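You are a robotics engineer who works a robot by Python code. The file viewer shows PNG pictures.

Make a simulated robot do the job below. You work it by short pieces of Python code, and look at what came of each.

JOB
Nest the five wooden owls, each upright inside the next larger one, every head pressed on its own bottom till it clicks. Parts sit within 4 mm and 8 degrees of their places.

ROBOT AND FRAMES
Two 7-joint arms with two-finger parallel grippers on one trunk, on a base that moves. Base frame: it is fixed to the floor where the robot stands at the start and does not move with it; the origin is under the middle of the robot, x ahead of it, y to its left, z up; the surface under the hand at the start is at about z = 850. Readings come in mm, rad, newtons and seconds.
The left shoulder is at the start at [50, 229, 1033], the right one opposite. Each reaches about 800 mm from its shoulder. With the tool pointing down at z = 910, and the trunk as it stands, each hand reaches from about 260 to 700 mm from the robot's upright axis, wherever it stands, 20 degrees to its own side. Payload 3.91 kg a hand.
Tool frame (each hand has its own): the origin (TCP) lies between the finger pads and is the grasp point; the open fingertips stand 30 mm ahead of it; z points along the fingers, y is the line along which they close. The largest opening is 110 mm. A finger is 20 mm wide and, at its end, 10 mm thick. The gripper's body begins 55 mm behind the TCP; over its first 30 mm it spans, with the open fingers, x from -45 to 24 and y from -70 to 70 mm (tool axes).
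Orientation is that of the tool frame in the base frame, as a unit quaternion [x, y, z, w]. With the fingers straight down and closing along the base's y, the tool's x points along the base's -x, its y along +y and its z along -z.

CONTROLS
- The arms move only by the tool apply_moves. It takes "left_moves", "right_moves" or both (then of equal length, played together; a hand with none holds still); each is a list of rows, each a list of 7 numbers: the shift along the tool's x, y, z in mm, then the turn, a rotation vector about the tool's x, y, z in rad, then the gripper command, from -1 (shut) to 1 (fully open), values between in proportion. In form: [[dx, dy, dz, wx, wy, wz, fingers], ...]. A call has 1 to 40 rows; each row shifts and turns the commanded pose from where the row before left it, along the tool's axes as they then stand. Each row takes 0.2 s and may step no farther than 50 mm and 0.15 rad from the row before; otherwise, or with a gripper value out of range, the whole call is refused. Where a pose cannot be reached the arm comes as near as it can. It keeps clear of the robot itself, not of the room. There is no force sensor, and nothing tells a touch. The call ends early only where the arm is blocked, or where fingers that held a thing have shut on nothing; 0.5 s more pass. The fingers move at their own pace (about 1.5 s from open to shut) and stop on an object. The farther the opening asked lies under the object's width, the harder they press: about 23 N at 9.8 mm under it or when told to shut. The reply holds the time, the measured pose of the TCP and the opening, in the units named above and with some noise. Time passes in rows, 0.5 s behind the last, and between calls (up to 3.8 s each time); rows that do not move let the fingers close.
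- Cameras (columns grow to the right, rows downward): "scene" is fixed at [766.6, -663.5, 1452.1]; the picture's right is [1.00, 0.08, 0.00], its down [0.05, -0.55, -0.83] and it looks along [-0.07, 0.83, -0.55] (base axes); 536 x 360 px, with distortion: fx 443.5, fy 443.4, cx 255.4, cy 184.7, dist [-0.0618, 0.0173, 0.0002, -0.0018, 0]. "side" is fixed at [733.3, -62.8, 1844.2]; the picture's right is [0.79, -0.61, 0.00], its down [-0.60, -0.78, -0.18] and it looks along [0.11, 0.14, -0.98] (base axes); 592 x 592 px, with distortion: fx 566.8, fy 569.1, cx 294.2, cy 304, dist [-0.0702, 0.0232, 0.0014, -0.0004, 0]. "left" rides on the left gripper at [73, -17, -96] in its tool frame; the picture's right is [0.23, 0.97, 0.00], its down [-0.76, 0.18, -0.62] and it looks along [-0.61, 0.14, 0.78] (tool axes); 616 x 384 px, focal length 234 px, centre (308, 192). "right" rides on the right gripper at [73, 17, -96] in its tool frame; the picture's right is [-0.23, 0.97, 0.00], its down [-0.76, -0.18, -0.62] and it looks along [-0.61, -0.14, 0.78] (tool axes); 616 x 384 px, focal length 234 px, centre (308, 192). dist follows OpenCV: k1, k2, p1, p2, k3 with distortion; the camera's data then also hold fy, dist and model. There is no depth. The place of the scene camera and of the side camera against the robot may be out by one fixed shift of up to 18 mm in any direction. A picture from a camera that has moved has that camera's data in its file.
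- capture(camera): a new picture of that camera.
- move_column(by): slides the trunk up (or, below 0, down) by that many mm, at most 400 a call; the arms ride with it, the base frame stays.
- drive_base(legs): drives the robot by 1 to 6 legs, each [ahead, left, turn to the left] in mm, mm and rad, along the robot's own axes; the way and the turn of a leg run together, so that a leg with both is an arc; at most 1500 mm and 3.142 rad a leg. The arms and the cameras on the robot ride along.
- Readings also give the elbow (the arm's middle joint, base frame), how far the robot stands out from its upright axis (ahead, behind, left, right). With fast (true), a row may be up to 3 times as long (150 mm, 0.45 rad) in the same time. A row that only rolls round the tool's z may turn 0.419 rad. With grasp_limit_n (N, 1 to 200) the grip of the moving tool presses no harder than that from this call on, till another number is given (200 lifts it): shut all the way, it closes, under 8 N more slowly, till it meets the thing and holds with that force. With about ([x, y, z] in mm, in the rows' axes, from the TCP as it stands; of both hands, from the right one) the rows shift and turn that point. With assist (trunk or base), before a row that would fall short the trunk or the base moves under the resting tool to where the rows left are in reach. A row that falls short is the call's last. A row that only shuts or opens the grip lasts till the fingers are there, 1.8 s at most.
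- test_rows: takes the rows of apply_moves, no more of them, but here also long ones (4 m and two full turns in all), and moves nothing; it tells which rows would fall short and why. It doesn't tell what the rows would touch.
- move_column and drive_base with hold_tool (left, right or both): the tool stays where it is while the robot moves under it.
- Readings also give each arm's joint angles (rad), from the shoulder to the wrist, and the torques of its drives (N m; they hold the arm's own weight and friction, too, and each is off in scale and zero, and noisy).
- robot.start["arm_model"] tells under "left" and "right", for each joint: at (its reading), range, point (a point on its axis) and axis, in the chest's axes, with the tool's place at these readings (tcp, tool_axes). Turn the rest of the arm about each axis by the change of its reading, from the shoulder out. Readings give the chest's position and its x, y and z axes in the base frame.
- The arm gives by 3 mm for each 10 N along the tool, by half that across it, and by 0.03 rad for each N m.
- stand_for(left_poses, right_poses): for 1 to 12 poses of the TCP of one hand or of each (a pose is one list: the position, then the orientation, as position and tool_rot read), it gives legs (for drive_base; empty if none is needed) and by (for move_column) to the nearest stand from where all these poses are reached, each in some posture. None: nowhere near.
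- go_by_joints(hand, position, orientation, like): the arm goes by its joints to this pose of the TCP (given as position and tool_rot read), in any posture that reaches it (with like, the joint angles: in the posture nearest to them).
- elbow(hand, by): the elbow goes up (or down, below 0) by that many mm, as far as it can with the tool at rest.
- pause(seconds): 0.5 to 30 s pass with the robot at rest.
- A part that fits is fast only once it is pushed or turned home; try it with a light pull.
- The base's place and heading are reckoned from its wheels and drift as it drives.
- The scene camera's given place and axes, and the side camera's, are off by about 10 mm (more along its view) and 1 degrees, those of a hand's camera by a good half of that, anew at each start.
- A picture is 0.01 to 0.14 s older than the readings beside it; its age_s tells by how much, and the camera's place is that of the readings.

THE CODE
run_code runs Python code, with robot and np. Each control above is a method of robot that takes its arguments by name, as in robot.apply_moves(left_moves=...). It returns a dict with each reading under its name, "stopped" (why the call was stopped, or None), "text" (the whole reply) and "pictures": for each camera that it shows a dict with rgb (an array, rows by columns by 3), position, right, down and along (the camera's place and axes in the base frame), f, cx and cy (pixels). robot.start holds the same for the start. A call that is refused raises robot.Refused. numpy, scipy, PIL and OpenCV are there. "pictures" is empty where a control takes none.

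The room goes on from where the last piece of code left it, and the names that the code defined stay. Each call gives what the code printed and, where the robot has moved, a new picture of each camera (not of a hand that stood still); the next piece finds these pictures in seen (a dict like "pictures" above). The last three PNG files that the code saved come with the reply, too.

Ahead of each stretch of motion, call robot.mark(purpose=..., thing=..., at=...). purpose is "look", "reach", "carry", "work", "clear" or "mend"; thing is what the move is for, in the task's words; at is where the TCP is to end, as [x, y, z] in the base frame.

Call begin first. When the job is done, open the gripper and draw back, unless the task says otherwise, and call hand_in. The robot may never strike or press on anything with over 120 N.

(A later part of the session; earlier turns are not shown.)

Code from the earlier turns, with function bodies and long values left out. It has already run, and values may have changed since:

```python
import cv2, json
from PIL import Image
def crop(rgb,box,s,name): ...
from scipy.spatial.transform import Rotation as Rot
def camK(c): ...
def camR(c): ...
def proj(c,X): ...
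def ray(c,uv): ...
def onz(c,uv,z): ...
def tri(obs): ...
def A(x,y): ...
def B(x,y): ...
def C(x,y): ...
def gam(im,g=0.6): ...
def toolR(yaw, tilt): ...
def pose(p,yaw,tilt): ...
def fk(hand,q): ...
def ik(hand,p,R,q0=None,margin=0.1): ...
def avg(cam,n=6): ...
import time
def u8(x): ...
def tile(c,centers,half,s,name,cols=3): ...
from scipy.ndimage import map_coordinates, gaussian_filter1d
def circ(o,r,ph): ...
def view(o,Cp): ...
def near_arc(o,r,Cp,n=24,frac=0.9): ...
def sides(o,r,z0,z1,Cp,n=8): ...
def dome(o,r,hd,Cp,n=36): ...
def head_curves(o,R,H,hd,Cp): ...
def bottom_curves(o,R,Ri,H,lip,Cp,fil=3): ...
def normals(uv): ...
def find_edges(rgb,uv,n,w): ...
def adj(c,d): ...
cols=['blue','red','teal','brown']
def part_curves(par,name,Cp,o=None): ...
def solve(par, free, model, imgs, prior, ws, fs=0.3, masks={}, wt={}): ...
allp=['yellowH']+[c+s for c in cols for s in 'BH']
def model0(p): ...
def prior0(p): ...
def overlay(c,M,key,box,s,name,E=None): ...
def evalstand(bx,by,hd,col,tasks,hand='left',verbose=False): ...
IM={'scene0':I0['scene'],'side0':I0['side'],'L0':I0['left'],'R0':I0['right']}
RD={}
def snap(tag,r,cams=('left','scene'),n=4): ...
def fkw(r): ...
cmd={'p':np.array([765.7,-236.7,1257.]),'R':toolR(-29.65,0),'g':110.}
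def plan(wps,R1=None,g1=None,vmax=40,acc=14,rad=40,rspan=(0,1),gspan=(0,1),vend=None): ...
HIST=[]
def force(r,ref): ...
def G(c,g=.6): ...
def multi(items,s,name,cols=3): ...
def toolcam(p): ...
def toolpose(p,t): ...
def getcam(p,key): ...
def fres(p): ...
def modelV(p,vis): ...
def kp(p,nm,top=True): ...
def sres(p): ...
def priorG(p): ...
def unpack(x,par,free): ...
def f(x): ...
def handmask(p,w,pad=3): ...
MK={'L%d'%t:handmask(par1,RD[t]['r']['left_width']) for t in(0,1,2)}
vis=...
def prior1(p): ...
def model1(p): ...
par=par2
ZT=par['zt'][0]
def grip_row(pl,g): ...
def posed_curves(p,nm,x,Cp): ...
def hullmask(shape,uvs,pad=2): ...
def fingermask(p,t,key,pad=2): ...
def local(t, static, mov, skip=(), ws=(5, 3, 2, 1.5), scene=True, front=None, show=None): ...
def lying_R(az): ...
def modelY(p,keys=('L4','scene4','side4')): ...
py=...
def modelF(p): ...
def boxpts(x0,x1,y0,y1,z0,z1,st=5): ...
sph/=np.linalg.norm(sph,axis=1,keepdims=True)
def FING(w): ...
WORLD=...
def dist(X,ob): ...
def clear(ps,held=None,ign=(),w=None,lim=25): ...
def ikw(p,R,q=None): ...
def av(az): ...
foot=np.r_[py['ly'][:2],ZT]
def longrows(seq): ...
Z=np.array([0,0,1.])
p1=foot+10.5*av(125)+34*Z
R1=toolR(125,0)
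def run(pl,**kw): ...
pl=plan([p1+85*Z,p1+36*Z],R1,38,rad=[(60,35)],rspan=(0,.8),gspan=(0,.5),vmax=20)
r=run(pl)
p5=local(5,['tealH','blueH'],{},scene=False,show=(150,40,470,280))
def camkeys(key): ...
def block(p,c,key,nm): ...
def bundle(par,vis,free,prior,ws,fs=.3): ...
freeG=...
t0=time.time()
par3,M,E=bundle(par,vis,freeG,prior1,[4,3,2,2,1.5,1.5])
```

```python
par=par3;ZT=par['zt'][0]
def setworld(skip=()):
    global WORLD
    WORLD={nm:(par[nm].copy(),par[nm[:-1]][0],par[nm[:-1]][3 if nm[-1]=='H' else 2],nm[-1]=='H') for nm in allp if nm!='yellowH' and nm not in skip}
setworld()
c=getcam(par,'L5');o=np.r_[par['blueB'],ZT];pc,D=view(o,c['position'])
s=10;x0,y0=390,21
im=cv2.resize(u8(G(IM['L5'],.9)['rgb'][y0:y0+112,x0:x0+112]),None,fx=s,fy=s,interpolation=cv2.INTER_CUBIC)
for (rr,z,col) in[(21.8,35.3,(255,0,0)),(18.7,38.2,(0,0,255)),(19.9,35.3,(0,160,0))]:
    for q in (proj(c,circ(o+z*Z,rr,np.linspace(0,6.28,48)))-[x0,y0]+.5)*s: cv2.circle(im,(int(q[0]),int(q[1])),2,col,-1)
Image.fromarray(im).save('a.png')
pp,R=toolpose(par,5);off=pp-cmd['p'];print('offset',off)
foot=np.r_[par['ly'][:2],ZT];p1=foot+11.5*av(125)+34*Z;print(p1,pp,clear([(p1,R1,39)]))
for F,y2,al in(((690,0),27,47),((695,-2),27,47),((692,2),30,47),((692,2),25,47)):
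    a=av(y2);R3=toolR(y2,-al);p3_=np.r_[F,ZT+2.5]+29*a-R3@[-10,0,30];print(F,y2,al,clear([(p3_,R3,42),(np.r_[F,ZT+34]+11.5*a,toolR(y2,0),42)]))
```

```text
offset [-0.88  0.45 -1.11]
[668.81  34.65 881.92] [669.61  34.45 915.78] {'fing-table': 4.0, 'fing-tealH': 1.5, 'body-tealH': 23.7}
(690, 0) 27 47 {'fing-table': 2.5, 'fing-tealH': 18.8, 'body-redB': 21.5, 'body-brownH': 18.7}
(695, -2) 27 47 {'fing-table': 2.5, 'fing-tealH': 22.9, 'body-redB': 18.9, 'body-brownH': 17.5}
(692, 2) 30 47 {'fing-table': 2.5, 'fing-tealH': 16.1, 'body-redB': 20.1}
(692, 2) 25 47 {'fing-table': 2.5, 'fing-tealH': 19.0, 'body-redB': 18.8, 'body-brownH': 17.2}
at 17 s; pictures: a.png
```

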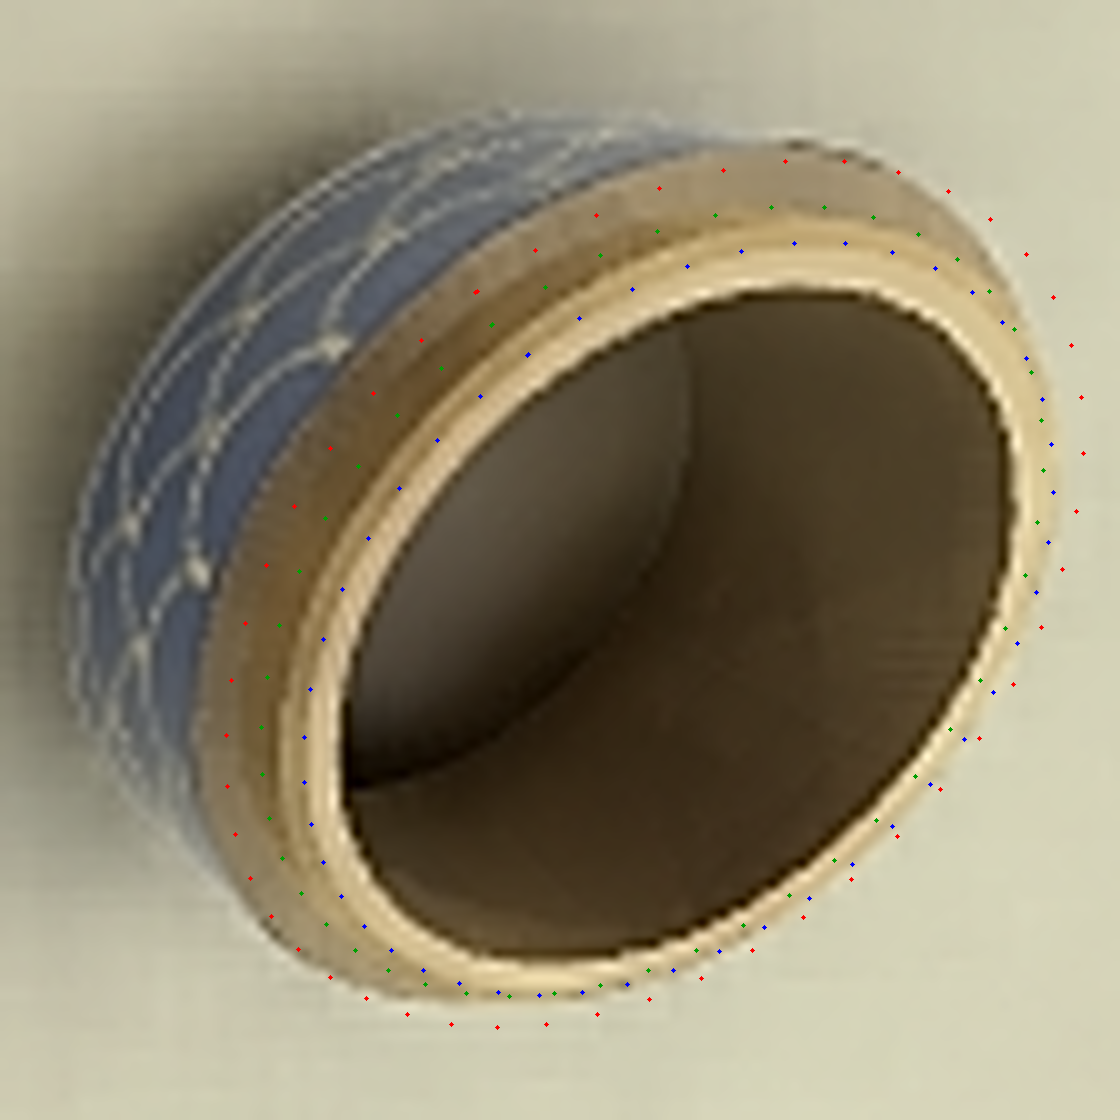

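```python
def hold(pl,n=1):
    pl['rows']+=[[0,0,0,0,0,0,pl['rows'][-1][6]]]*n;return pl
p1=foot+11*av(125)+34*Z
robot.mark(purpose='mend',thing='fallen yellow owl',at=p1.tolist())
r=run(grip_row(hold(plan([p1-off],None,None,vmax=15,acc=8)),0));snap(6,r)
p6=local(6,['tealH','blueB'],{},scene=False,show=(150,40,520,300))
```

```text
rows 6 cmd [669.97  33.79 883.03] | read-cmd [ 0.93 -0.39  0.27] fk-cmd [-1.23  0.66 -0.88] rot mrad [-0.85  2.7  -3.15] w 28.2
   q [1.991, 1.782, -2.152, 2.161, -1.735, 1.482, -0.031] tau [3.99, -4.01, 7.0, 0.71, 0.02, -0.13, -0.03] chest [202.1, -199.7, 1133.4]
tool [669.11  33.83 882.78] -cmd [-0.86  0.04 -0.25] rot-cmd [ 0.48  3.78 -3.76] corr [-0.1  -0.64 -0.1  -0.03  0.67 -1.03]
{'L:tealH.dome': (4, 0.58), 'L:tealH.foot': (13, 0.13), 'L:tealH.s0': (8, 0.62), 'L:blueB.rim': (40, 0.11), 'L:blueB.paint': (24, 0.17), 'L:blueB.s0': (8, 0.15), 'L:blueB.s1': (8, 0.29)}
at 19 s; pictures: scene, left, side, a.png
```

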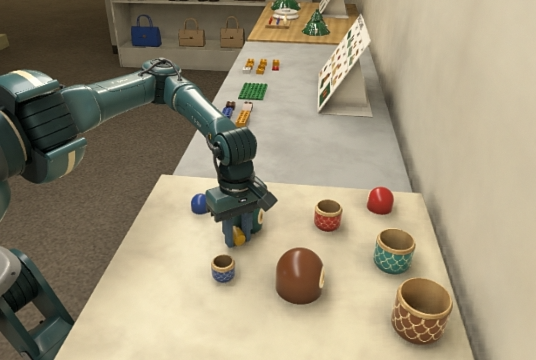

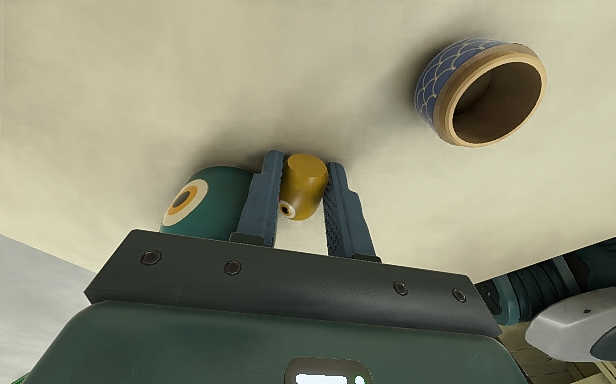

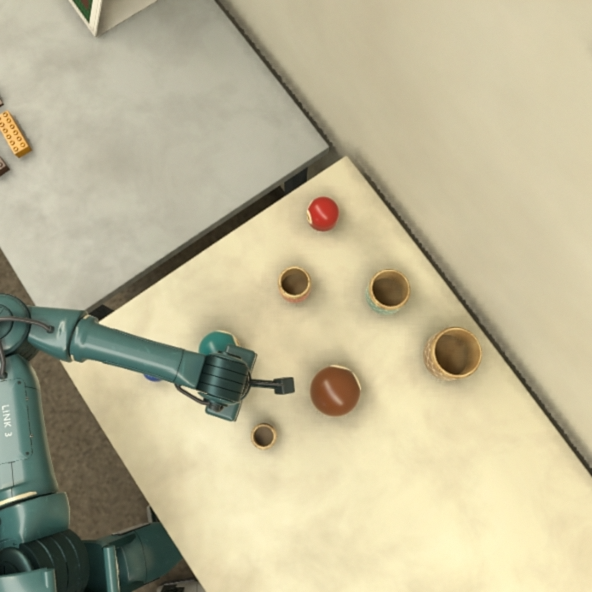

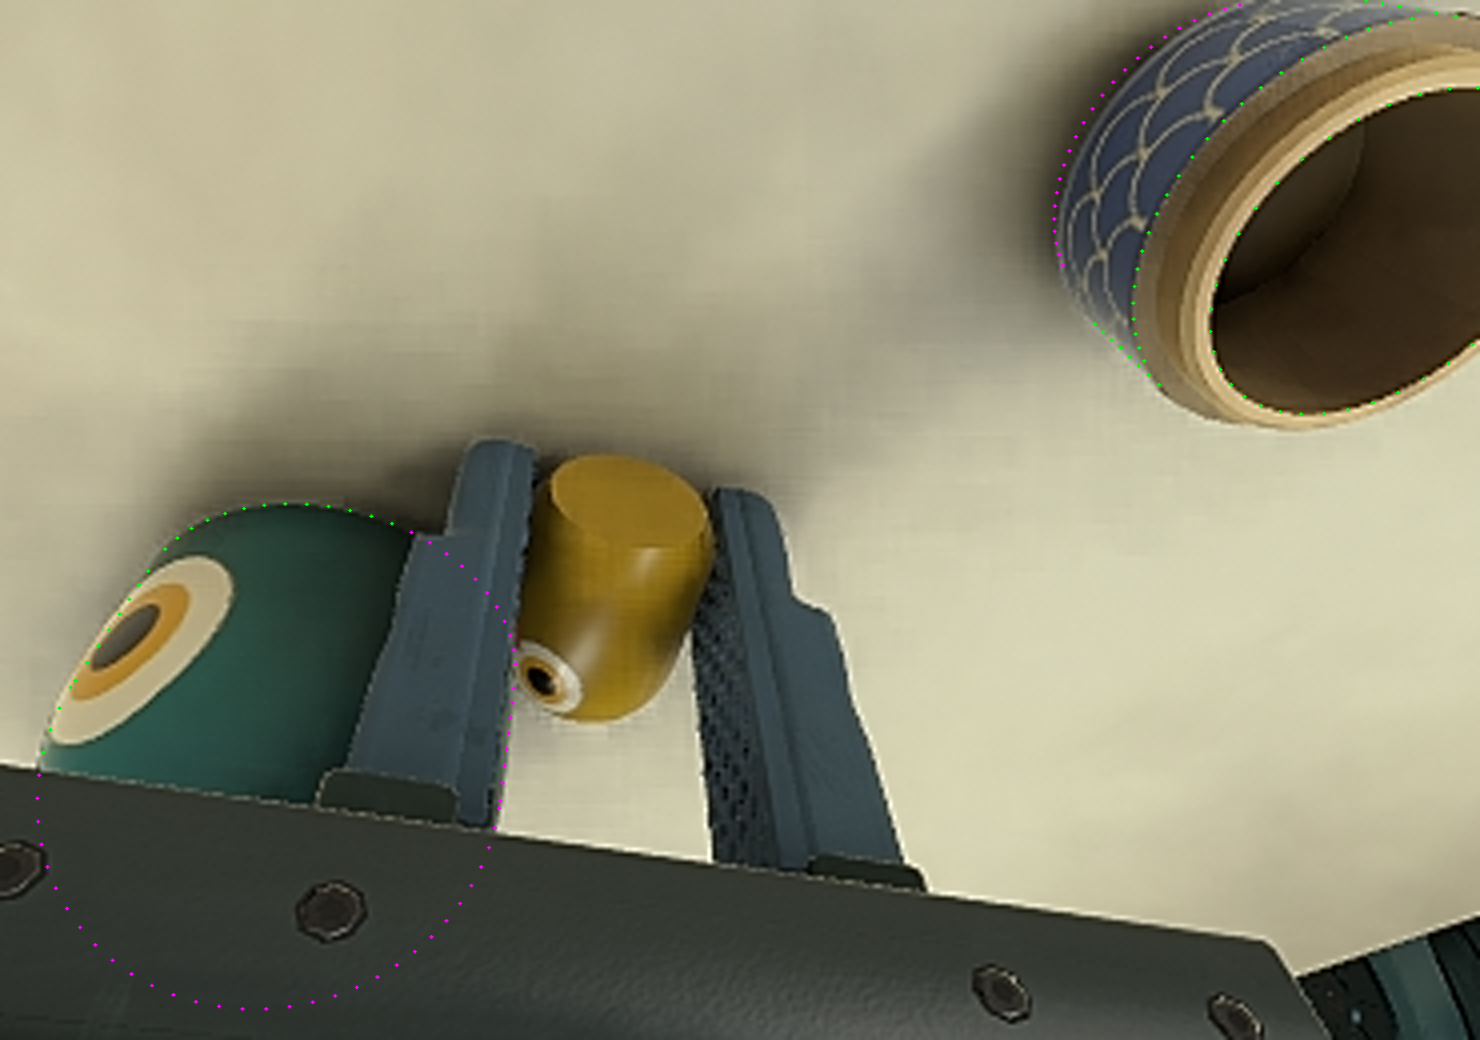

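```python
def chain(*fs):
    save=dict(cmd);rows=[];ps=[]
    for f in fs:
        pl=f();rows+=pl['rows'];ps+=pl['ps'];cmd.update(pl['end'])
    end=dict(cmd);cmd.update(save);return dict(rows=rows,ps=ps,end=end)
F=np.array([692,0.]);y2=28;a=av(y2);R2=toolR(y2,0);p2=np.r_[F,cmd['p'][2]]+11*a
R3=toolR(y2,-47);p3_=np.r_[F,ZT+4]+28*a-R3@[-10,0,30]
plA=grip_row(hold(plan([cmd['p']-10*av(125)+12*Z,p2+12*Z,p2],R2,None,rad=12,rspan=(.08,.92),vmax=15,acc=6)),41)
heldY=np.vstack([circ(np.array([0,0,z]),15,np.linspace(0,6.28,20)) for z in(0,14,27)]+[sph*15+[0,0,27.5]])
print(clear(plA['ps'],held=np.c_[11-heldY[:,2],heldY[:,1],heldY[:,0]+19.9],w=30))
robot.mark(purpose='mend',thing='fallen yellow owl',at=p2.tolist())
r=run(plA)
plB=plan([(cmd['p']+p3_)/2+7*Z,p3_],R3,None,rad=30,vmax=15,acc=6)
print(clear(plB['ps']))
if not r['stopped']:
    robot.mark(purpose='mend',thing='fallen yellow owl',at=p3_.tolist())
    r=run(plB)
snap(7,r)
```

```text
{'fing-table': 5.1, 'fing-tealH': 4.5, 'held-table': 0.2, 'held-tealH': 4.3}
rows 20 cmd [701.71   5.16 883.03] | read-cmd [-0.21  0.54  1.37] fk-cmd [0.13 0.41 0.27] rot mrad [3.88 0.97 0.29] w 41.2
   q [1.901, 1.6, -2.098, 2.053, -1.674, 1.403, -1.67] tau [5.81, -2.93, 7.41, 0.47, 0.06, -0.09, -0.03] chest [202.1, -199.7, 1133.3]
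{'fing-table': 4.0, 'fing-tealH': 19.6, 'body-redB': 22.2, 'body-brownH': 20.3}
rows 9 cmd [730.07  20.24 879.69] | read-cmd [-0.67 -0.54  1.11] fk-cmd [ 0.29 -0.05  0.25] rot mrad [-0.54 -4.7  -1.27] w 41.2
   q [1.653, 1.286, -2.115, 1.23, -0.764, 1.696, -2.34] tau [8.38, -1.14, 6.18, -0.95, 0.61, 0.39, -0.01] chest [202.2, -199.6, 1133.3]
at 25 s; pictures: scene, left, side
```

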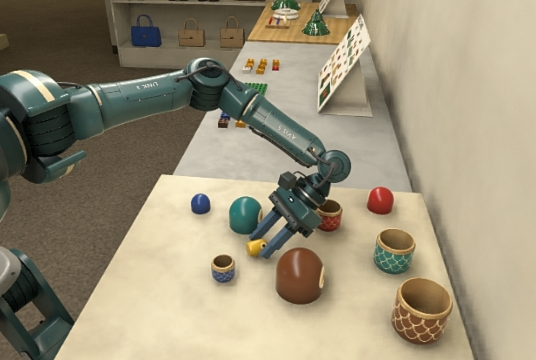

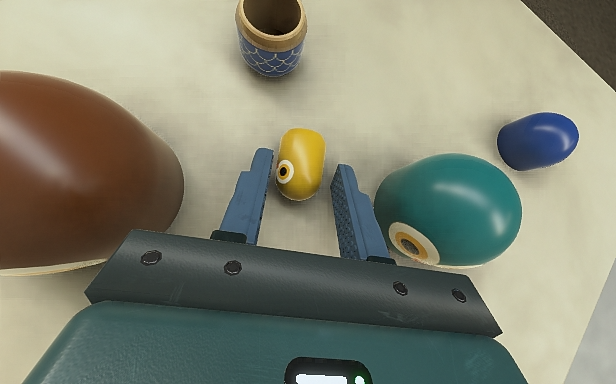

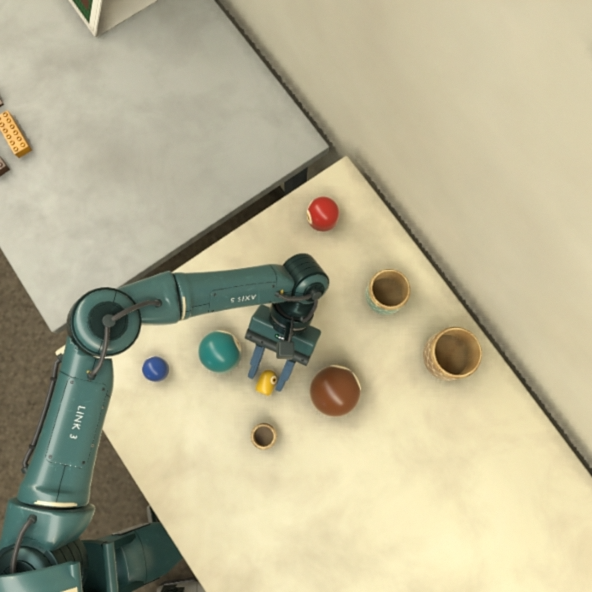

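```python
def addview(t,names,ws=(4,3,2,1.5,1.5),quiet=True):
    global par,ZT,M,E
    import io,contextlib
    par.setdefault('t%d'%t,np.zeros(6));MK.setdefault('L%d'%t,handmask(par,RD[t]['r']['left_width']));vis['L%d'%t]=names
    if 't%d'%t not in freeG: freeG.append('t%d'%t)
    buf=io.StringIO()
    with contextlib.redirect_stdout(buf): par,M,E=bundle(par,vis,freeG,prior1,ws)
    print('\n'.join(l for l in buf.getvalue().splitlines() if not quiet or l.split()[0] in allp+cols+['median','zt','mount','lip','yellow','t%d'%t]))
    ZT=par['zt'][0];pp,R=toolpose(par,t);print('tool-cmd',pp-RD[t]['cmdp'],Rot.from_matrix(R@RD[t]['cmdR'].T).as_rotvec()*1000)
par['t6']=np.zeros(6);freeG.append('t6');MK['L6']=handmask(par,28);vis['L6']=['blueB','tealH']
addview(7,['blueB','blueH','tealH','brownH'],quiet=False)
p=dict(par);p['ly']=np.r_[F,28,0]
py,M2,E2=bundle(p,{'L7':['ly'],'scene7':['ly']},['ly'],lambda q:q['ly'][3:],[5,3,2,1.5]);M.update(M2);E.update(E2)
overlay(IM['L7'],M,'L7',(150,0,600,290),3,'a.png',E)
pp,R=toolpose(par,7);foot=np.r_[py['ly'][:2],ZT]
for x in(-10,10): d=pp+R@[x,0,30]-foot;print(x,'s',d@av(28),'l',d@av(118),'h',d[2])
```

```text
median res 0.14878992349580028
yellowH [768.09 147.91] +- [0.32 0.32]
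blueB [653.49 -61.54] +- [0.26 0.25]
blueH [571.68 146.07] +- [0.35 0.38]
redB [854.17 111.72] +- [0.36 0.33]
redH [978.08 185.39] +- [0.53 0.57]
tealB [973.43  -0.77] +- [0.44 0.42]
tealH [679.39  98.47] +- [0.25 0.27]
brownB [ 989.56 -152.28] +- [0.5 0.5]
brownH [793.8  -76.63] +- [0.27 0.28]
zt [848.61] +- [0.52]
c_scene [-4.33  9.26 -7.31  4.93 -0.23 -2.88] +- [0.95 1.03 0.95 0.82 0.84 1.3 ]
c_side [-9.78  2.5   8.81  3.32  1.19 -2.86] +- [2.59 2.65 1.34 2.72 2.65 1.39]
mount [  9.35  -1.53  -6.37 -12.65  12.13  -6.8 ] +- [0.27 0.22 0.49 0.81 1.17 1.31]
fing [ 9.48  0.81 29.65] +- [0.13 0.14 0.35]
drift [ 2.53  1.76 -3.08] +- [0.87 1.26 1.68]
t0 [ 0.02  0.01  0.37 -1.75  0.62 -0.13] +- [0.5  0.5  0.41 1.08 1.07 1.46]
t1 [-0.07  0.45 -0.04 -0.64  0.64 -1.25] +- [0.4  0.4  0.41 0.98 1.04 0.83]
t2 [-0.59  0.07  0.5   1.37 -0.68  0.85] +- [0.31 0.29 0.26 0.97 1.06 0.77]
t3 [-0.31  0.07 -0.22  0.63  0.12 -0.49] +- [0.39 0.33 0.35 1.26 1.19 1.04]
t4 [ 0.02 -0.38 -0.4   1.32  0.97  1.02] +- [0.32 0.25 0.24 1.07 1.05 0.72]
t5 [ 0.45  0.36 -0.14 -0.   -0.37 -0.43] +- [0.28 0.25 0.23 1.07 1.25 0.83]
blue [21.82 16.88 38.19 37.   21.77] +- [0.05 0.03 0.14 0.13 0.34]
red [28.57 23.58 48.99 50.37 29.2 ] +- [0.11 0.07 0.22 0.45 1.06]
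teal [35.54 30.55 61.12 65.29 35.47] +- [0.06 0.08 0.24 0.17 0.36]
brown [42.29 37.48 73.61 80.18 41.99] +- [0.08 0.08 0.32 0.31 0.61]
yellow [15.01  0.   -0.   42.64 16.27] +- [0.05 1.   1.   0.18 0.56]
lip [7.39] +- [0.06]
fL [-0.24 -0.2  -0.76] +- [1.33 0.19 0.25]
ly [675.28  25.28 125.25   0.68] +- [  0.24   0.25   0.26 100.  ]
ft [12.53] +- [0.1]
t6 [-0.17 -0.7   0.28  0.65  0.46 -0.43] +- [0.28 0.25 0.25 1.1  1.35 0.85]
t7 [ 0.66  0.11 -0.35  0.35  0.73 -0.45] +- [0.3  0.25 0.26 1.11 1.07 0.8 ]
tool-cmd [0.68 0.11 0.32] [-0.38 -2.97 -1.52]
median res 0.3077629443189354
ly [694.86  -2.8   29.77   0.  ] +- [0.09 0.15 0.42 1.  ]
-10 s 27.5079701401459 l 3.5665207936985506 h 3.602685223747926
10 s 13.832367959191902 l 3.6125916692282116 h 18.196375040333578
at 25 s; pictures: a.png
```

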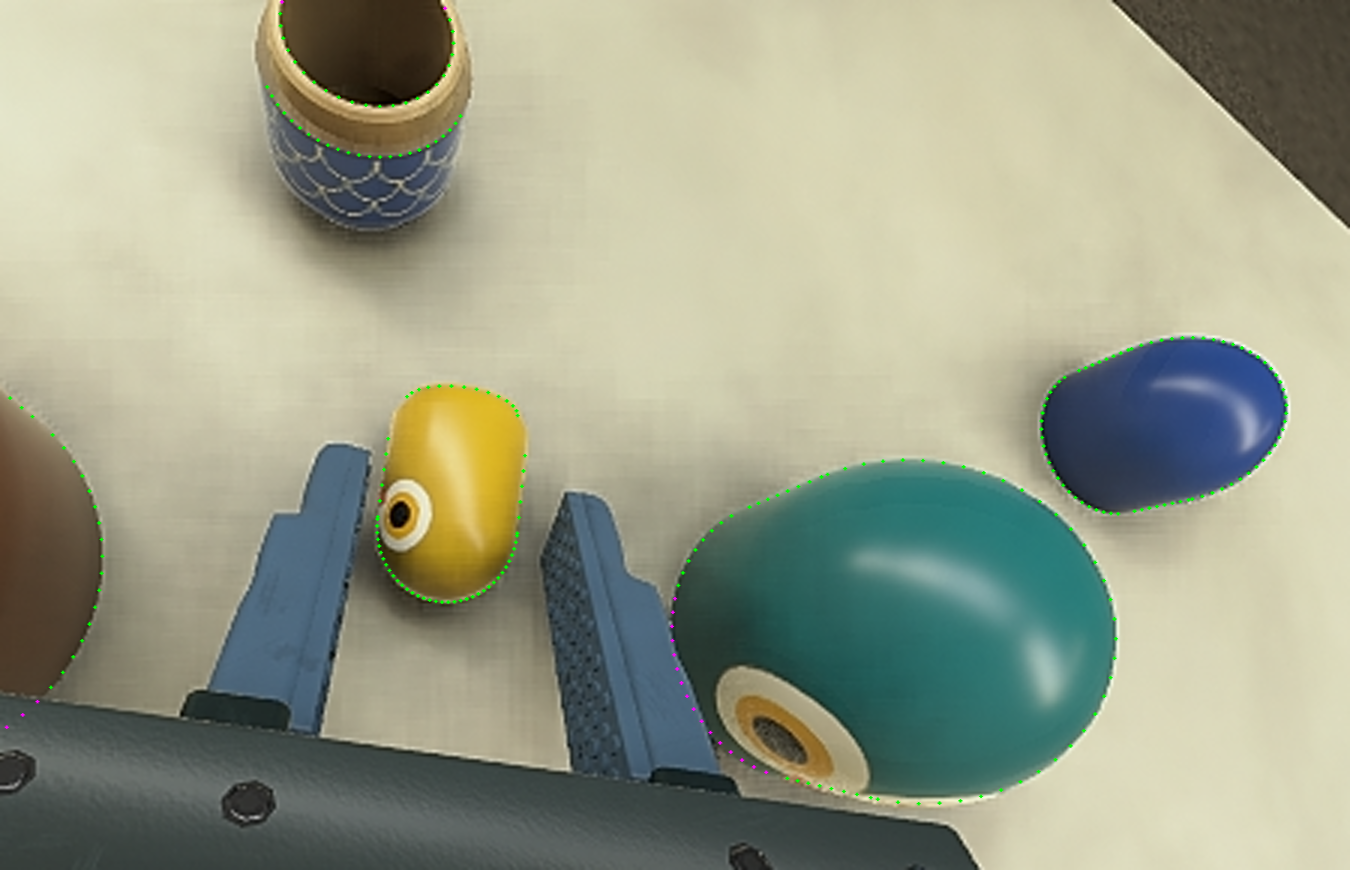

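```python
setworld()
footc=foot+3.6*av(118)+15*Z;yo=R.T@(footc-pp);yR=R.T@lying_R(np.radians(28));heldT=heldY@yR.T+yo
R4=toolR(70,43);pin=np.r_[par['blueB'],ZT+38.2+7]-R4@yo;print(yo,R4@yR[:,2],pin)
def closerow(g=0): return dict(rows=[[0,0,0,0,0,0,float(g/55-1)]],ps=[],end=dict(p=cmd['p'],R=cmd['R'],g=g))
pl=chain(closerow,lambda:plan([cmd['p']+55*Z,pin+16*Z,pin],R4,None,rad=[(40,40),(40,14)],rspan=(.08,.92),vmax=14,acc=7))
print(clear(pl['ps'],held=heldT,w=29),robot.test_rows(left_moves=pl['rows'])['text'])
```

```text
[17.13 -0.03 42.28] [-0.  0.  1.] [647.88 -76.86 936.41]
{'fing-table': 6.6, 'fing-blueB': 20.8, 'body-redB': 23.9, 'body-brownH': 21.5, 'held-table': 3.0, 'held-blueB': 7.0} every row is in reach
at 25 s; pictures: scene, side
```

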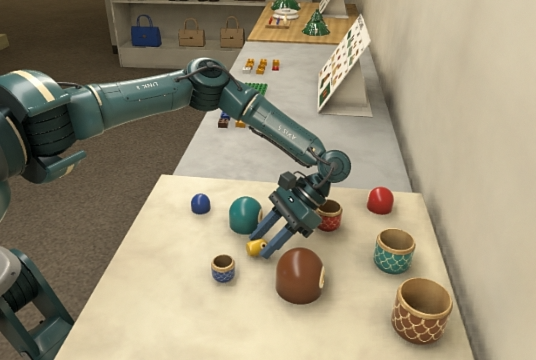

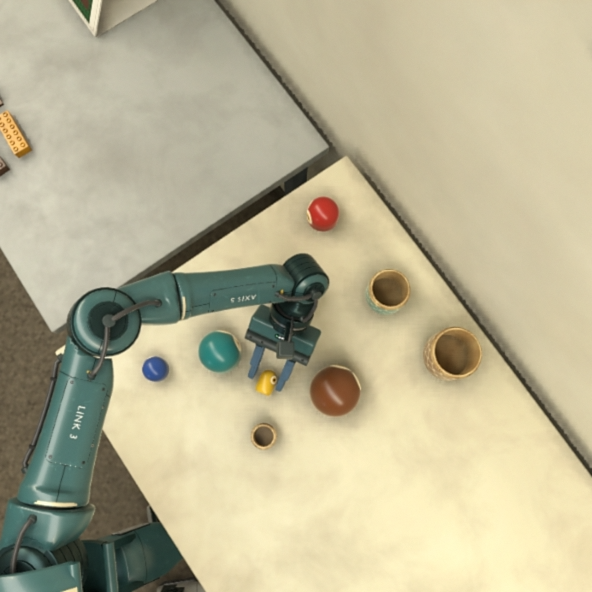

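```python
robot.mark(purpose='mend',thing='yellow owl, upright into the blue bottom',at=(pin-20*Z).tolist())
r=run(pl);snap(8,r,('left','scene','side'))
p8=local(8,[],{'yellowH':(np.r_[cmd['p']+R4@yo,0,0],[3,3,3,60,60]),'blueB':(np.r_[par['blueB'],ZT,0,0],[.2,.2,.2,.1,.1])},show=(220,60,400,240),scene=False)
```

```text
rows 19 cmd [647.88 -76.86 936.41] | read-cmd [-2.28 -0.54  1.09] fk-cmd [-1.92 -0.64  1.98] rot mrad [ 2.49 -0.16 -0.71] w 27.4
   q [1.918, 0.883, -2.176, 2.229, -1.682, 1.92, -0.115] tau [8.63, -1.55, 4.88, -0.15, -0.15, 0.55, 0.01] chest [201.3, -198.7, 1130.9]
tool [645.75 -77.78 936.89] -cmd [-2.13 -0.92  0.49] rot-cmd [ 2.    0.55 -1.3 ] corr [-0.33 -0.38 -1.08 -0.08 -0.21  0.02]
yellowH [651.01 -60.5  894.47   8.72  28.82] sd [ 0.4   1.25  0.34 57.13 16.89] in tool [15.82  0.93 43.3 ] rel [  5.26  17.27 -42.42]
blueB [653.53 -61.51 848.72  -0.     0.  ] sd [0.19 0.19 0.19 0.1  0.1 ] in tool [47.13 -1.83 76.65] rel [  7.78  16.27 -88.17]
{'L:yellowH.dome': (18, 0.26), 'L:yellowH.s0': (3, 0.11), 'L:blueB.rim': (27, 0.08), 'L:blueB.paint': (24, 0.32), 'L:blueB.s0': (8, 0.22), 'L:blueB.s1': (8, 0.15)}
at 30 s; pictures: scene, left, side, a.png
```

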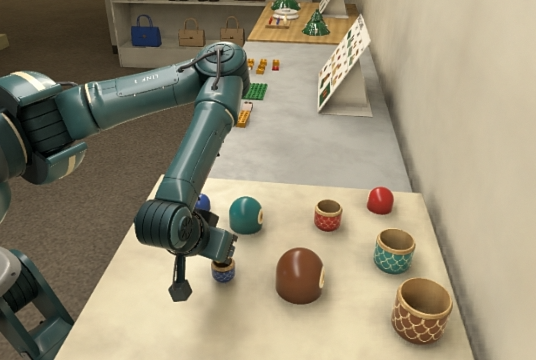

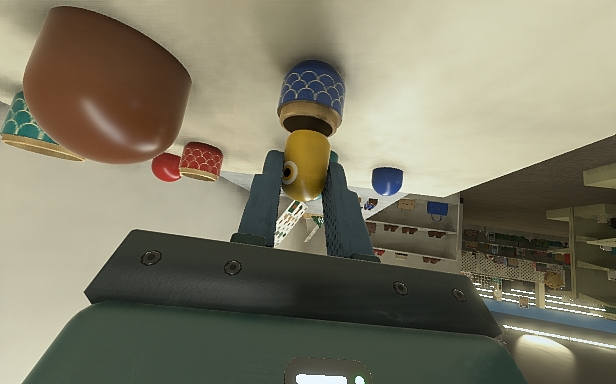

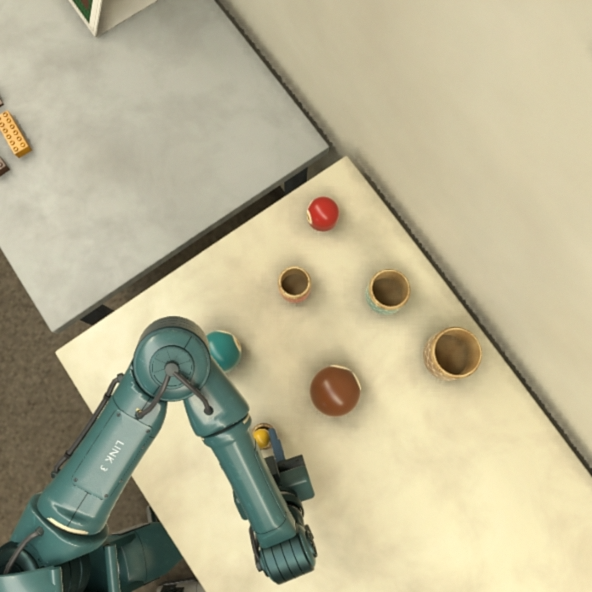

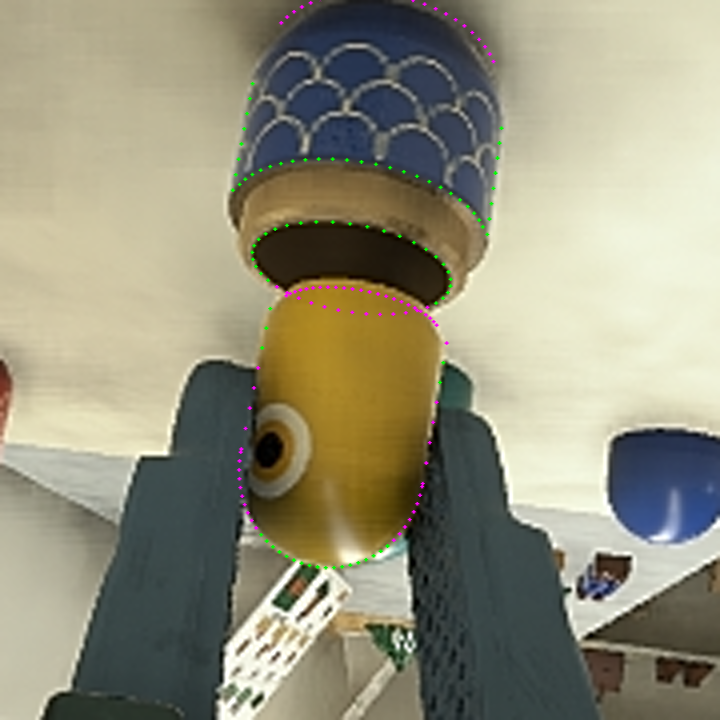

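```python
def ov(key,p,items,center,h,name,s=None):
    c=getcam(p,key);Mx={}
    for nm,x in items:
        for cn,X in posed_curves(p,nm,x,c['position']).items(): Mx[key,nm,cn]=proj(c,X)
    u,v=proj(c,center)[0].astype(int);H,W=IM[key]['rgb'].shape[:2]
    overlay(IM[key],Mx,key,(max(u-h,0),max(v-h,0),min(u+h,W),min(v+h,H)),s or int(400/h),name)
it=[('yellowH',p8['m_yellowH']),('blueB',p8['m_blueB'])]
ov('side8',p8,it,p8['m_yellowH'][:3],20,'a.png');ov('scene8',p8,it,p8['m_yellowH'][:3],25,'b.png')
addview(8,['brownH','blueH','redB'])
```

```text
median res 0.1515242736313303
yellowH [767.87 147.75] +- [0.3  0.32]
blueB [653.63 -61.64] +- [0.23 0.23]
blueH [571.74 145.7 ] +- [0.31 0.36]
redB [853.91 111.81] +- [0.34 0.31]
redH [977.83 185.67] +- [0.5  0.55]
tealB [973.51  -0.28] +- [0.41 0.38]
tealH [679.39  98.2 ] +- [0.23 0.27]
brownB [ 989.85 -151.87] +- [0.46 0.45]
brownH [794.06 -76.52] +- [0.26 0.25]
zt [849.57] +- [0.4]
mount [  9.51  -1.72  -6.46 -13.66  11.79  -8.58] +- [0.25 0.21 0.42 0.74 1.08 1.14]
blue [21.8  16.88 37.7  36.98 21.98] +- [0.04 0.03 0.13 0.12 0.33]
red [28.54 23.55 48.94 50.43 29.2 ] +- [0.11 0.07 0.2  0.45 1.07]
teal [35.55 30.55 60.73 65.03 35.6 ] +- [0.06 0.07 0.23 0.17 0.36]
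brown [42.61 37.52 73.19 79.38 41.95] +- [0.06 0.08 0.31 0.16 0.31]
yellow [14.94  0.   -0.   42.55 16.12] +- [0.05 1.   1.   0.18 0.56]
lip [7.39] +- [0.06]
t8 [-0.17  0.07 -1.12 -1.04 -0.12  0.78] +- [0.28 0.33 0.27 0.93 0.99 0.93]
tool-cmd [-1.97 -0.48  0.45] [ 1.04  0.64 -0.54]
at 30 s; pictures: a.png, b.png
```

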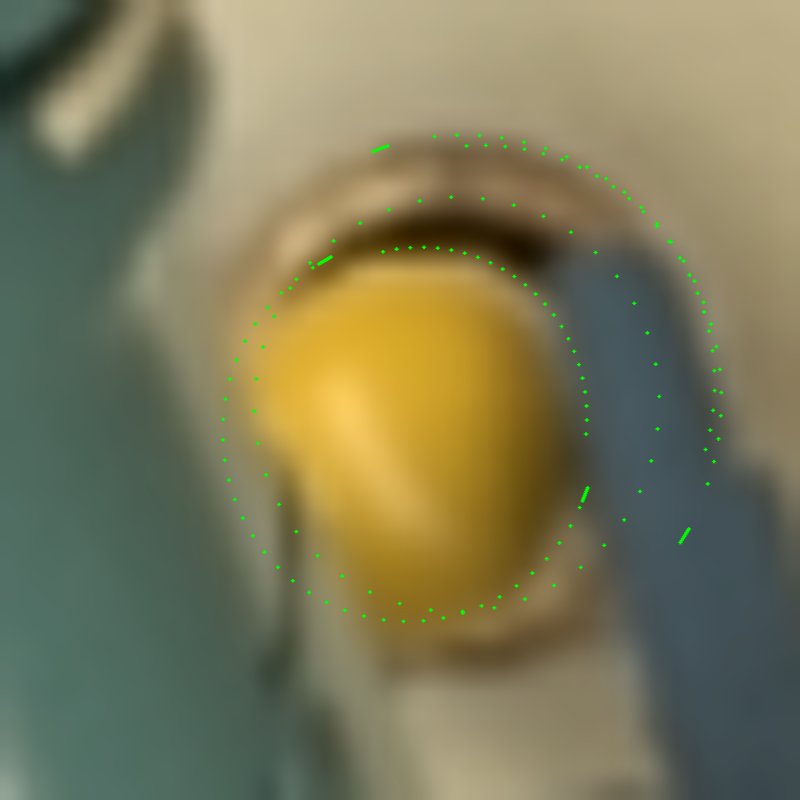

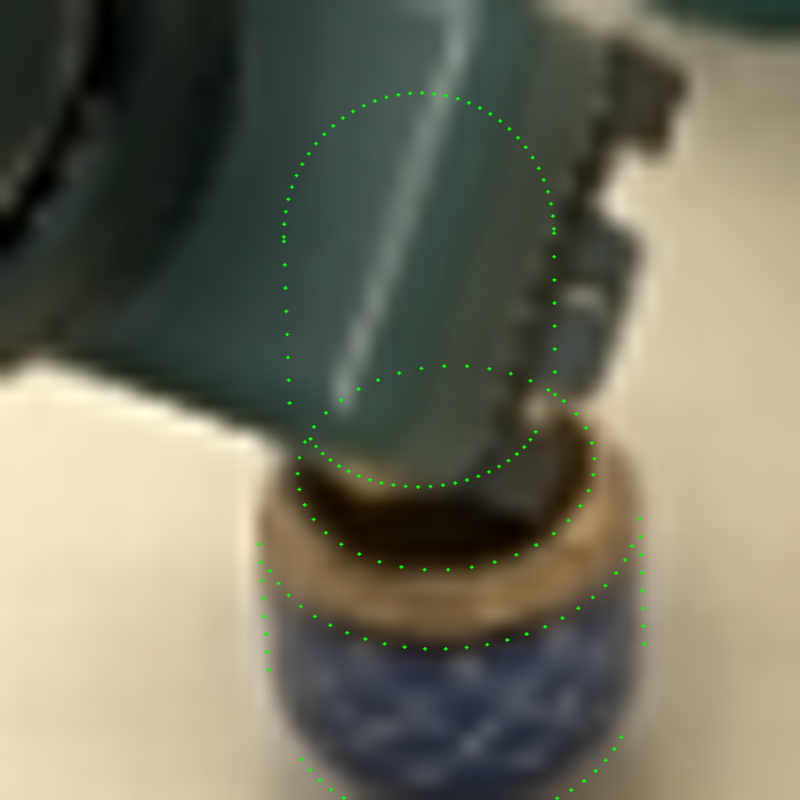

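```python
tgt=cmd['p']+[2.4,0,-19.8]
robot.mark(purpose='carry',thing='yellow owl into the blue bottom',at=tgt.tolist())
r=run(grip_row(hold(plan([cmd['p']+[2.4,0,-4],tgt],None,None,rad=2,vmax=7,acc=5)),34));snap(9,r)
multi([(G(IM['L9'],.8),(308,160),70)],800,'a.png',1)
```

```text
rows 7 cmd [650.28 -76.86 916.61] | read-cmd [ 0.32 -0.44  0.59] fk-cmd [-0.93 -0.08  1.55] rot mrad [-0.52  0.89 -1.96] w 34.3
   q [1.869, 0.873, -2.197, 2.203, -1.73, 1.885, -0.112] tau [9.3, -2.08, 5.85, -0.58, -0.07, 0.63, -0.07] chest [201.2, -198.7, 1130.9]
at 31 s; pictures: scene, left, side, a.png
```

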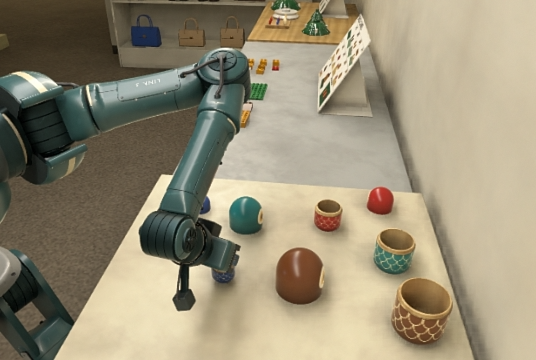

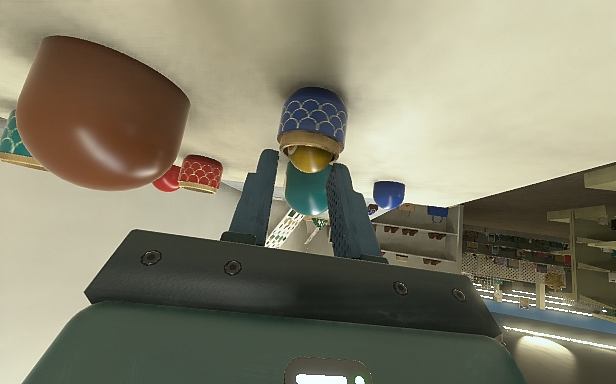

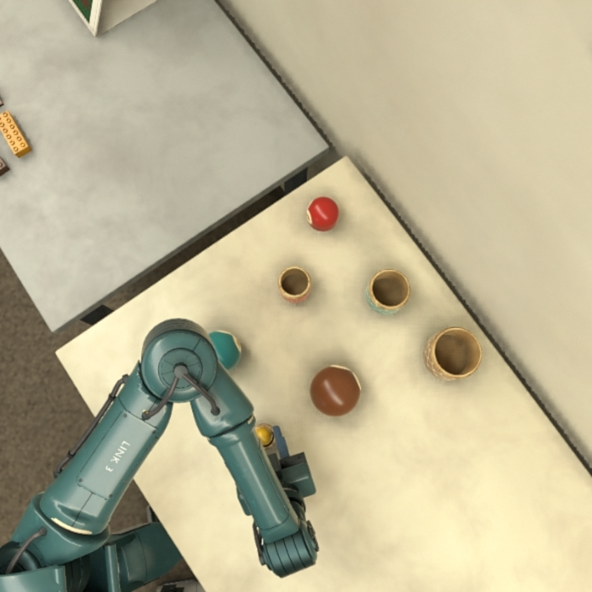

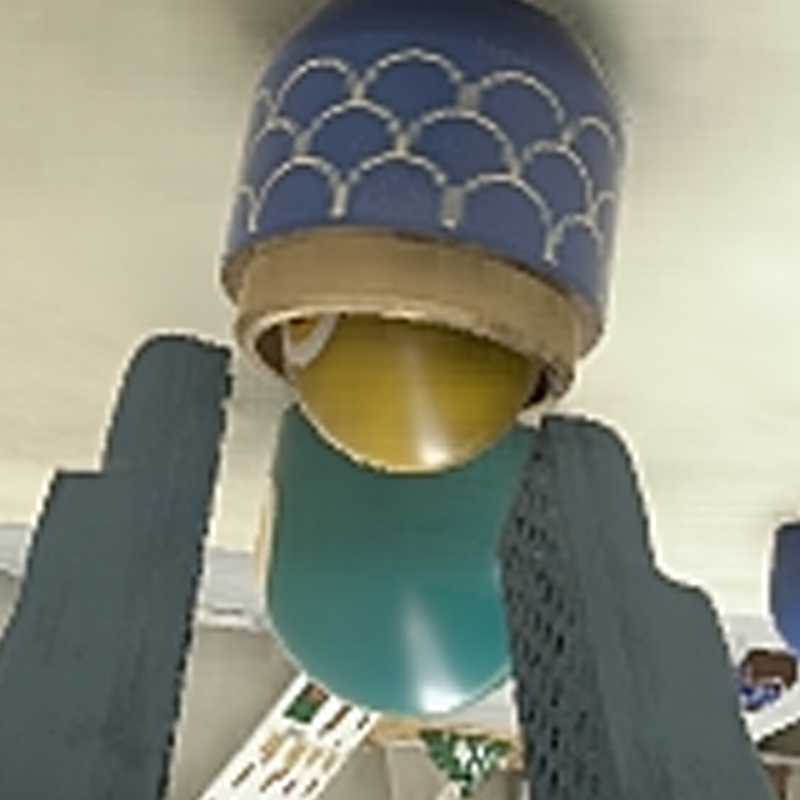

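```python
p9=local(9,['brownH','blueH','redB'],{'yellowH':(np.r_[par['blueB'],ZT+6,0,0],[1,1,3,.1,.1]),'blueB':(np.r_[par['blueB'],ZT,0,0],[2,2,.1,.1,.1])},show=(220,60,400,240),scene=False,skip=[('yellowH','s0'),('yellowH','s1')],front=[])
setworld()
g1=np.r_[par['blueH'],ZT+36]
pl=plan([cmd['p']+[-6,-16,50],g1+85*Z,g1+42*Z],toolR(35,0),60,rad=[(30,60),(70,36)],rspan=(.08,.85),gspan=(.1,.7),vmax=32,vend=10)
print(clear(pl['ps']));tr=robot.test_rows(left_moves=pl['rows'])['text'];print(tr)
if tr.startswith('every'):
    robot.mark(purpose='reach',thing='blue head',at=g1.tolist())
    r=run(pl);snap(10,r,('left','scene','side'));addview(10,['blueH','tealH'])
    overlay(IM['L10'],M,'L10',(0,0,450,300),3,'b.png',E)
```

```text
tool [649.84 -77.2  917.15] -cmd [-0.45 -0.34  0.54] rot-cmd [-0.16  0.41 -0.81] corr [-0.41 -0.12 -0.14  0.96  0.35  1.86]
yellowH [653.2  -62.22 855.56   0.    -0.  ] sd [0.24 0.83 0.24 0.1  0.1 ] in tool [30.85  1.95 55.44] rel [  3.37  14.99 -61.58]
blueB [653.61 -63.36 849.54   0.     0.  ] sd [0.14 0.29 0.09 0.1  0.1 ] in tool [35.63  1.18 59.21] rel [  3.78  13.85 -67.61]
{'L:brownH.dome': (36, 0.22), 'L:brownH.foot': (24, 0.09), 'L:brownH.s0': (8, 0.39), 'L:brownH.s1': (8, 0.23), 'L:blueH.dome': (36, 0.23), 'L:blueH.foot': (24, 0.08), 'L:blueH.s0': (8, 0.11), 'L:blueH.s1': (8, 0.05), 'L:redB.rim': (40, 0.14), 'L:redB.paint': (24, 0.13), 'L:redB.s0': (8, 0.77), 'L:redB.s1': (8, 0.07), 'L:yellowH.dome': (32, 0.19), 'L:blueB.rim': (20, 0.33), 'L:blueB.paint': (23, 0.34), 'L:blueB.s0': (8, 0.12), 'L:blueB.s1': (8, 0.15)}
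{'fing-blueB': 7.9, 'fing-blueH': 22.7}
left hand would fall short: row 6, 7, 8, 9, 10, 11 (row 6: joint 4 at its end (1 is at the shoulder); short by 15.0 mm and 0.052 rad; another posture of the arm reaches the last pose; with assist the robot looks for a place from which the rows are in reach)
at 31 s; pictures: scene, side, a.png
```

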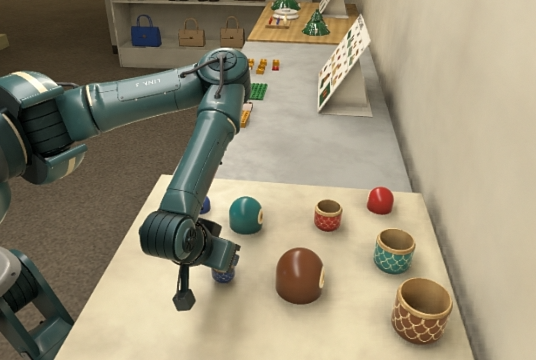

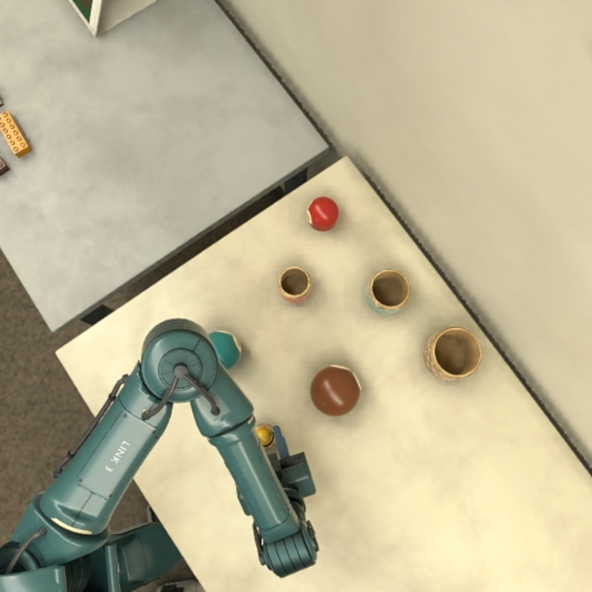

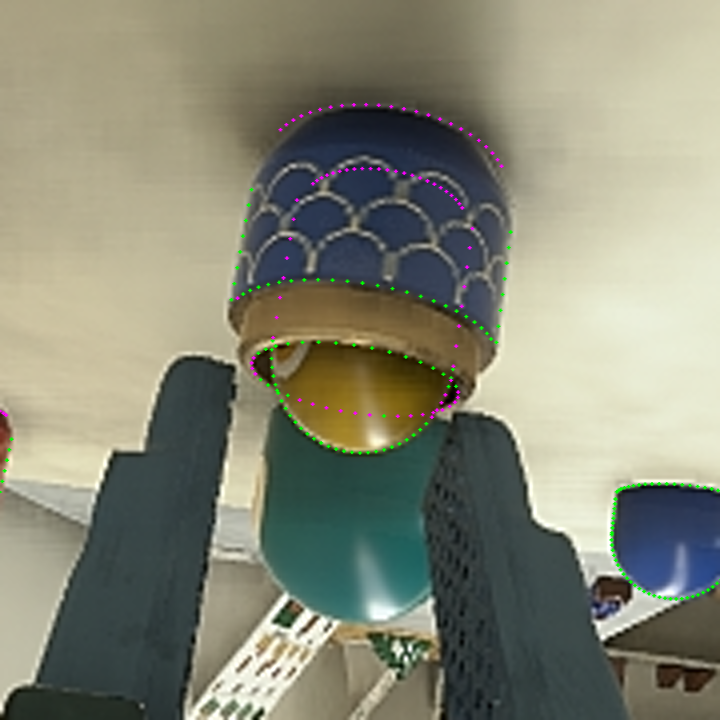

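```python
def plan(wps,R1=None,g1=None,vmax=40,acc=14,rad=40,rspan=(0,1),gspan=(0,1),vend=None,wmax=.125):
    pts=[cmd['p']]+[np.array(w,float) for w in wps];path=[pts[0]]
    for i in range(1,len(pts)-1):
        a,b,c=pts[i-1],pts[i],pts[i+1];ri=rad[i-1] if isinstance(rad,list) else rad
        ra,rb=ri if isinstance(ri,tuple) else (ri,ri)
        la,lc=np.linalg.norm(a-b),np.linalg.norm(c-b)
        p0=b+(a-b)/la*min(ra,la*(1 if i==1 else .5));p2=b+(c-b)/lc*min(rb,lc*(1 if i==len(pts)-2 else .5))
        path+=[(1-t)**2*p0+2*t*(1-t)*b+t*t*p2 for t in np.linspace(0,1,20)]
    path=np.array(path+[pts[-1]]);s=np.r_[0,np.cumsum(np.linalg.norm(np.diff(path,axis=0),axis=1)+1e-9)];Lt=s[-1]
    R0=cmd['R'];R1=R0 if R1 is None else R1;rv=Rot.from_matrix(R0.T@R1).as_rotvec();g0=cmd['g'];g1=g0 if g1 is None else g1
    u=np.linspace(0,1,401);ds=Lt/400;v=np.full(401,float(vmax));ang=np.linalg.norm(rv)
    if ang>1e-3: m=(u>=rspan[0])&(u<=rspan[1]);v[m]=min(vmax,wmax/ang*Lt*(rspan[1]-rspan[0]))
    v[0]=v[-1]=0
    for i in range(1,401): v[i]=min(v[i],np.sqrt(v[i-1]**2+2*acc*ds))
    for i in range(399,-1,-1): v[i]=min(v[i],np.sqrt(v[i+1]**2+2*(vend or acc)*ds))
    T=np.r_[0,np.cumsum(2*ds/(v[1:]+v[:-1]))];n=int(np.ceil(T[-1]));f=np.interp(np.arange(1,n+1)/n*T[-1],T,u)
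    rows=[];p=cmd['p'];R=R0;ps=[]
    for fi in f:
        pn=np.array([np.interp(fi*Lt,s,path[:,k]) for k in range(3)]);Rn=R0@Rot.from_rotvec(rv*np.clip((fi-rspan[0])/(rspan[1]-rspan[0]),0,1)).as_matrix()
        g=g0+(g1-g0)*np.clip((fi-gspan[0])/(gspan[1]-gspan[0]),0,1)
        rows.append([*map(float,R.T@(pn-p)),*map(float,Rot.from_matrix(R.T@Rn).as_rotvec()),float(np.clip(g/55-1,-1,1))]);p,R=pn,Rn;ps.append((pn,Rn,g))
    return dict(rows=rows,end=dict(p=p,R=R,g=g1),ps=ps)
def okrows(pl):
    tr=robot.test_rows(left_moves=pl['rows'])['text'];print(len(pl['rows']),tr);return tr.startswith('every')
pl=plan([cmd['p']+[3,-4,50],[648,40,972],g1+80*Z,g1+42*Z],toolR(35,0),60,rad=[(30,50),50,(60,34)],rspan=(.06,.5),gspan=(.1,.7),vmax=32,vend=10)
cl=clear(pl['ps']);print(cl)
if okrows(pl) and min(cl.values())>4:
    robot.mark(purpose='reach',thing='blue head',at=g1.tolist())
    r=run(pl);snap(10,r,('left','scene','side'));addview(10,['blueH','tealH'])
    overlay(IM['L10'],M,'L10',(0,0,450,300),3,'b.png',E)
```

```text
{'fing-blueB': 7.5, 'fing-blueH': 22.7}
16 every row is in reach
rows 16 cmd [571.74 145.7  927.57] | read-cmd [-0.84  0.8   0.83] fk-cmd [-1.61  1.3  -0.32] rot mrad [ 0.   -0.   -5.93] w 60.9
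   q [1.672, 2.342, -1.674, 2.347, -1.644, 1.599, -2.009] tau [-1.23, -0.62, 6.21, 0.2, 0.02, -0.05, -0.01] chest [201.7, -197.9, 1133.0]
median res 0.15260595387115883
yellowH [767.86 147.65] +- [0.29 0.29]
blueB [653.71 -61.69] +- [0.22 0.23]
blueH [571.83 145.47] +- [0.27 0.31]
redB [853.88 111.74] +- [0.33 0.29]
redH [977.8  185.63] +- [0.48 0.53]
tealB [973.48  -0.28] +- [0.4  0.38]
tealH [679.41  98.05] +- [0.21 0.24]
brownB [ 989.86 -151.82] +- [0.45 0.44]
brownH [794.11 -76.53] +- [0.26 0.25]
zt [849.59] +- [0.39]
mount [  9.6   -1.72  -6.47 -13.82  11.29  -8.71] +- [0.24 0.21 0.42 0.72 1.06 1.09]
blue [21.76 16.87 37.71 37.01 21.79] +- [0.04 0.03 0.12 0.11 0.3 ]
red [28.51 23.54 49.   50.48 29.12] +- [0.11 0.07 0.19 0.45 1.07]
teal [35.5  30.55 60.78 65.15 35.55] +- [0.06 0.07 0.22 0.15 0.32]
brown [42.59 37.51 73.23 79.38 41.85] +- [0.06 0.08 0.31 0.15 0.31]
yellow [14.94  0.   -0.   42.53 16.12] +- [0.05 1.   1.   0.18 0.56]
lip [7.42] +- [0.06]
t10 [-0.06  0.33  0.14  0.43 -0.08 -0.85] +- [0.29 0.27 0.25 1.41 1.27 0.93]
tool-cmd [-0.92  1.56  0.06] [ 1.52 -1.19 -6.16]
at 35 s; pictures: scene, left, side, b.png
```

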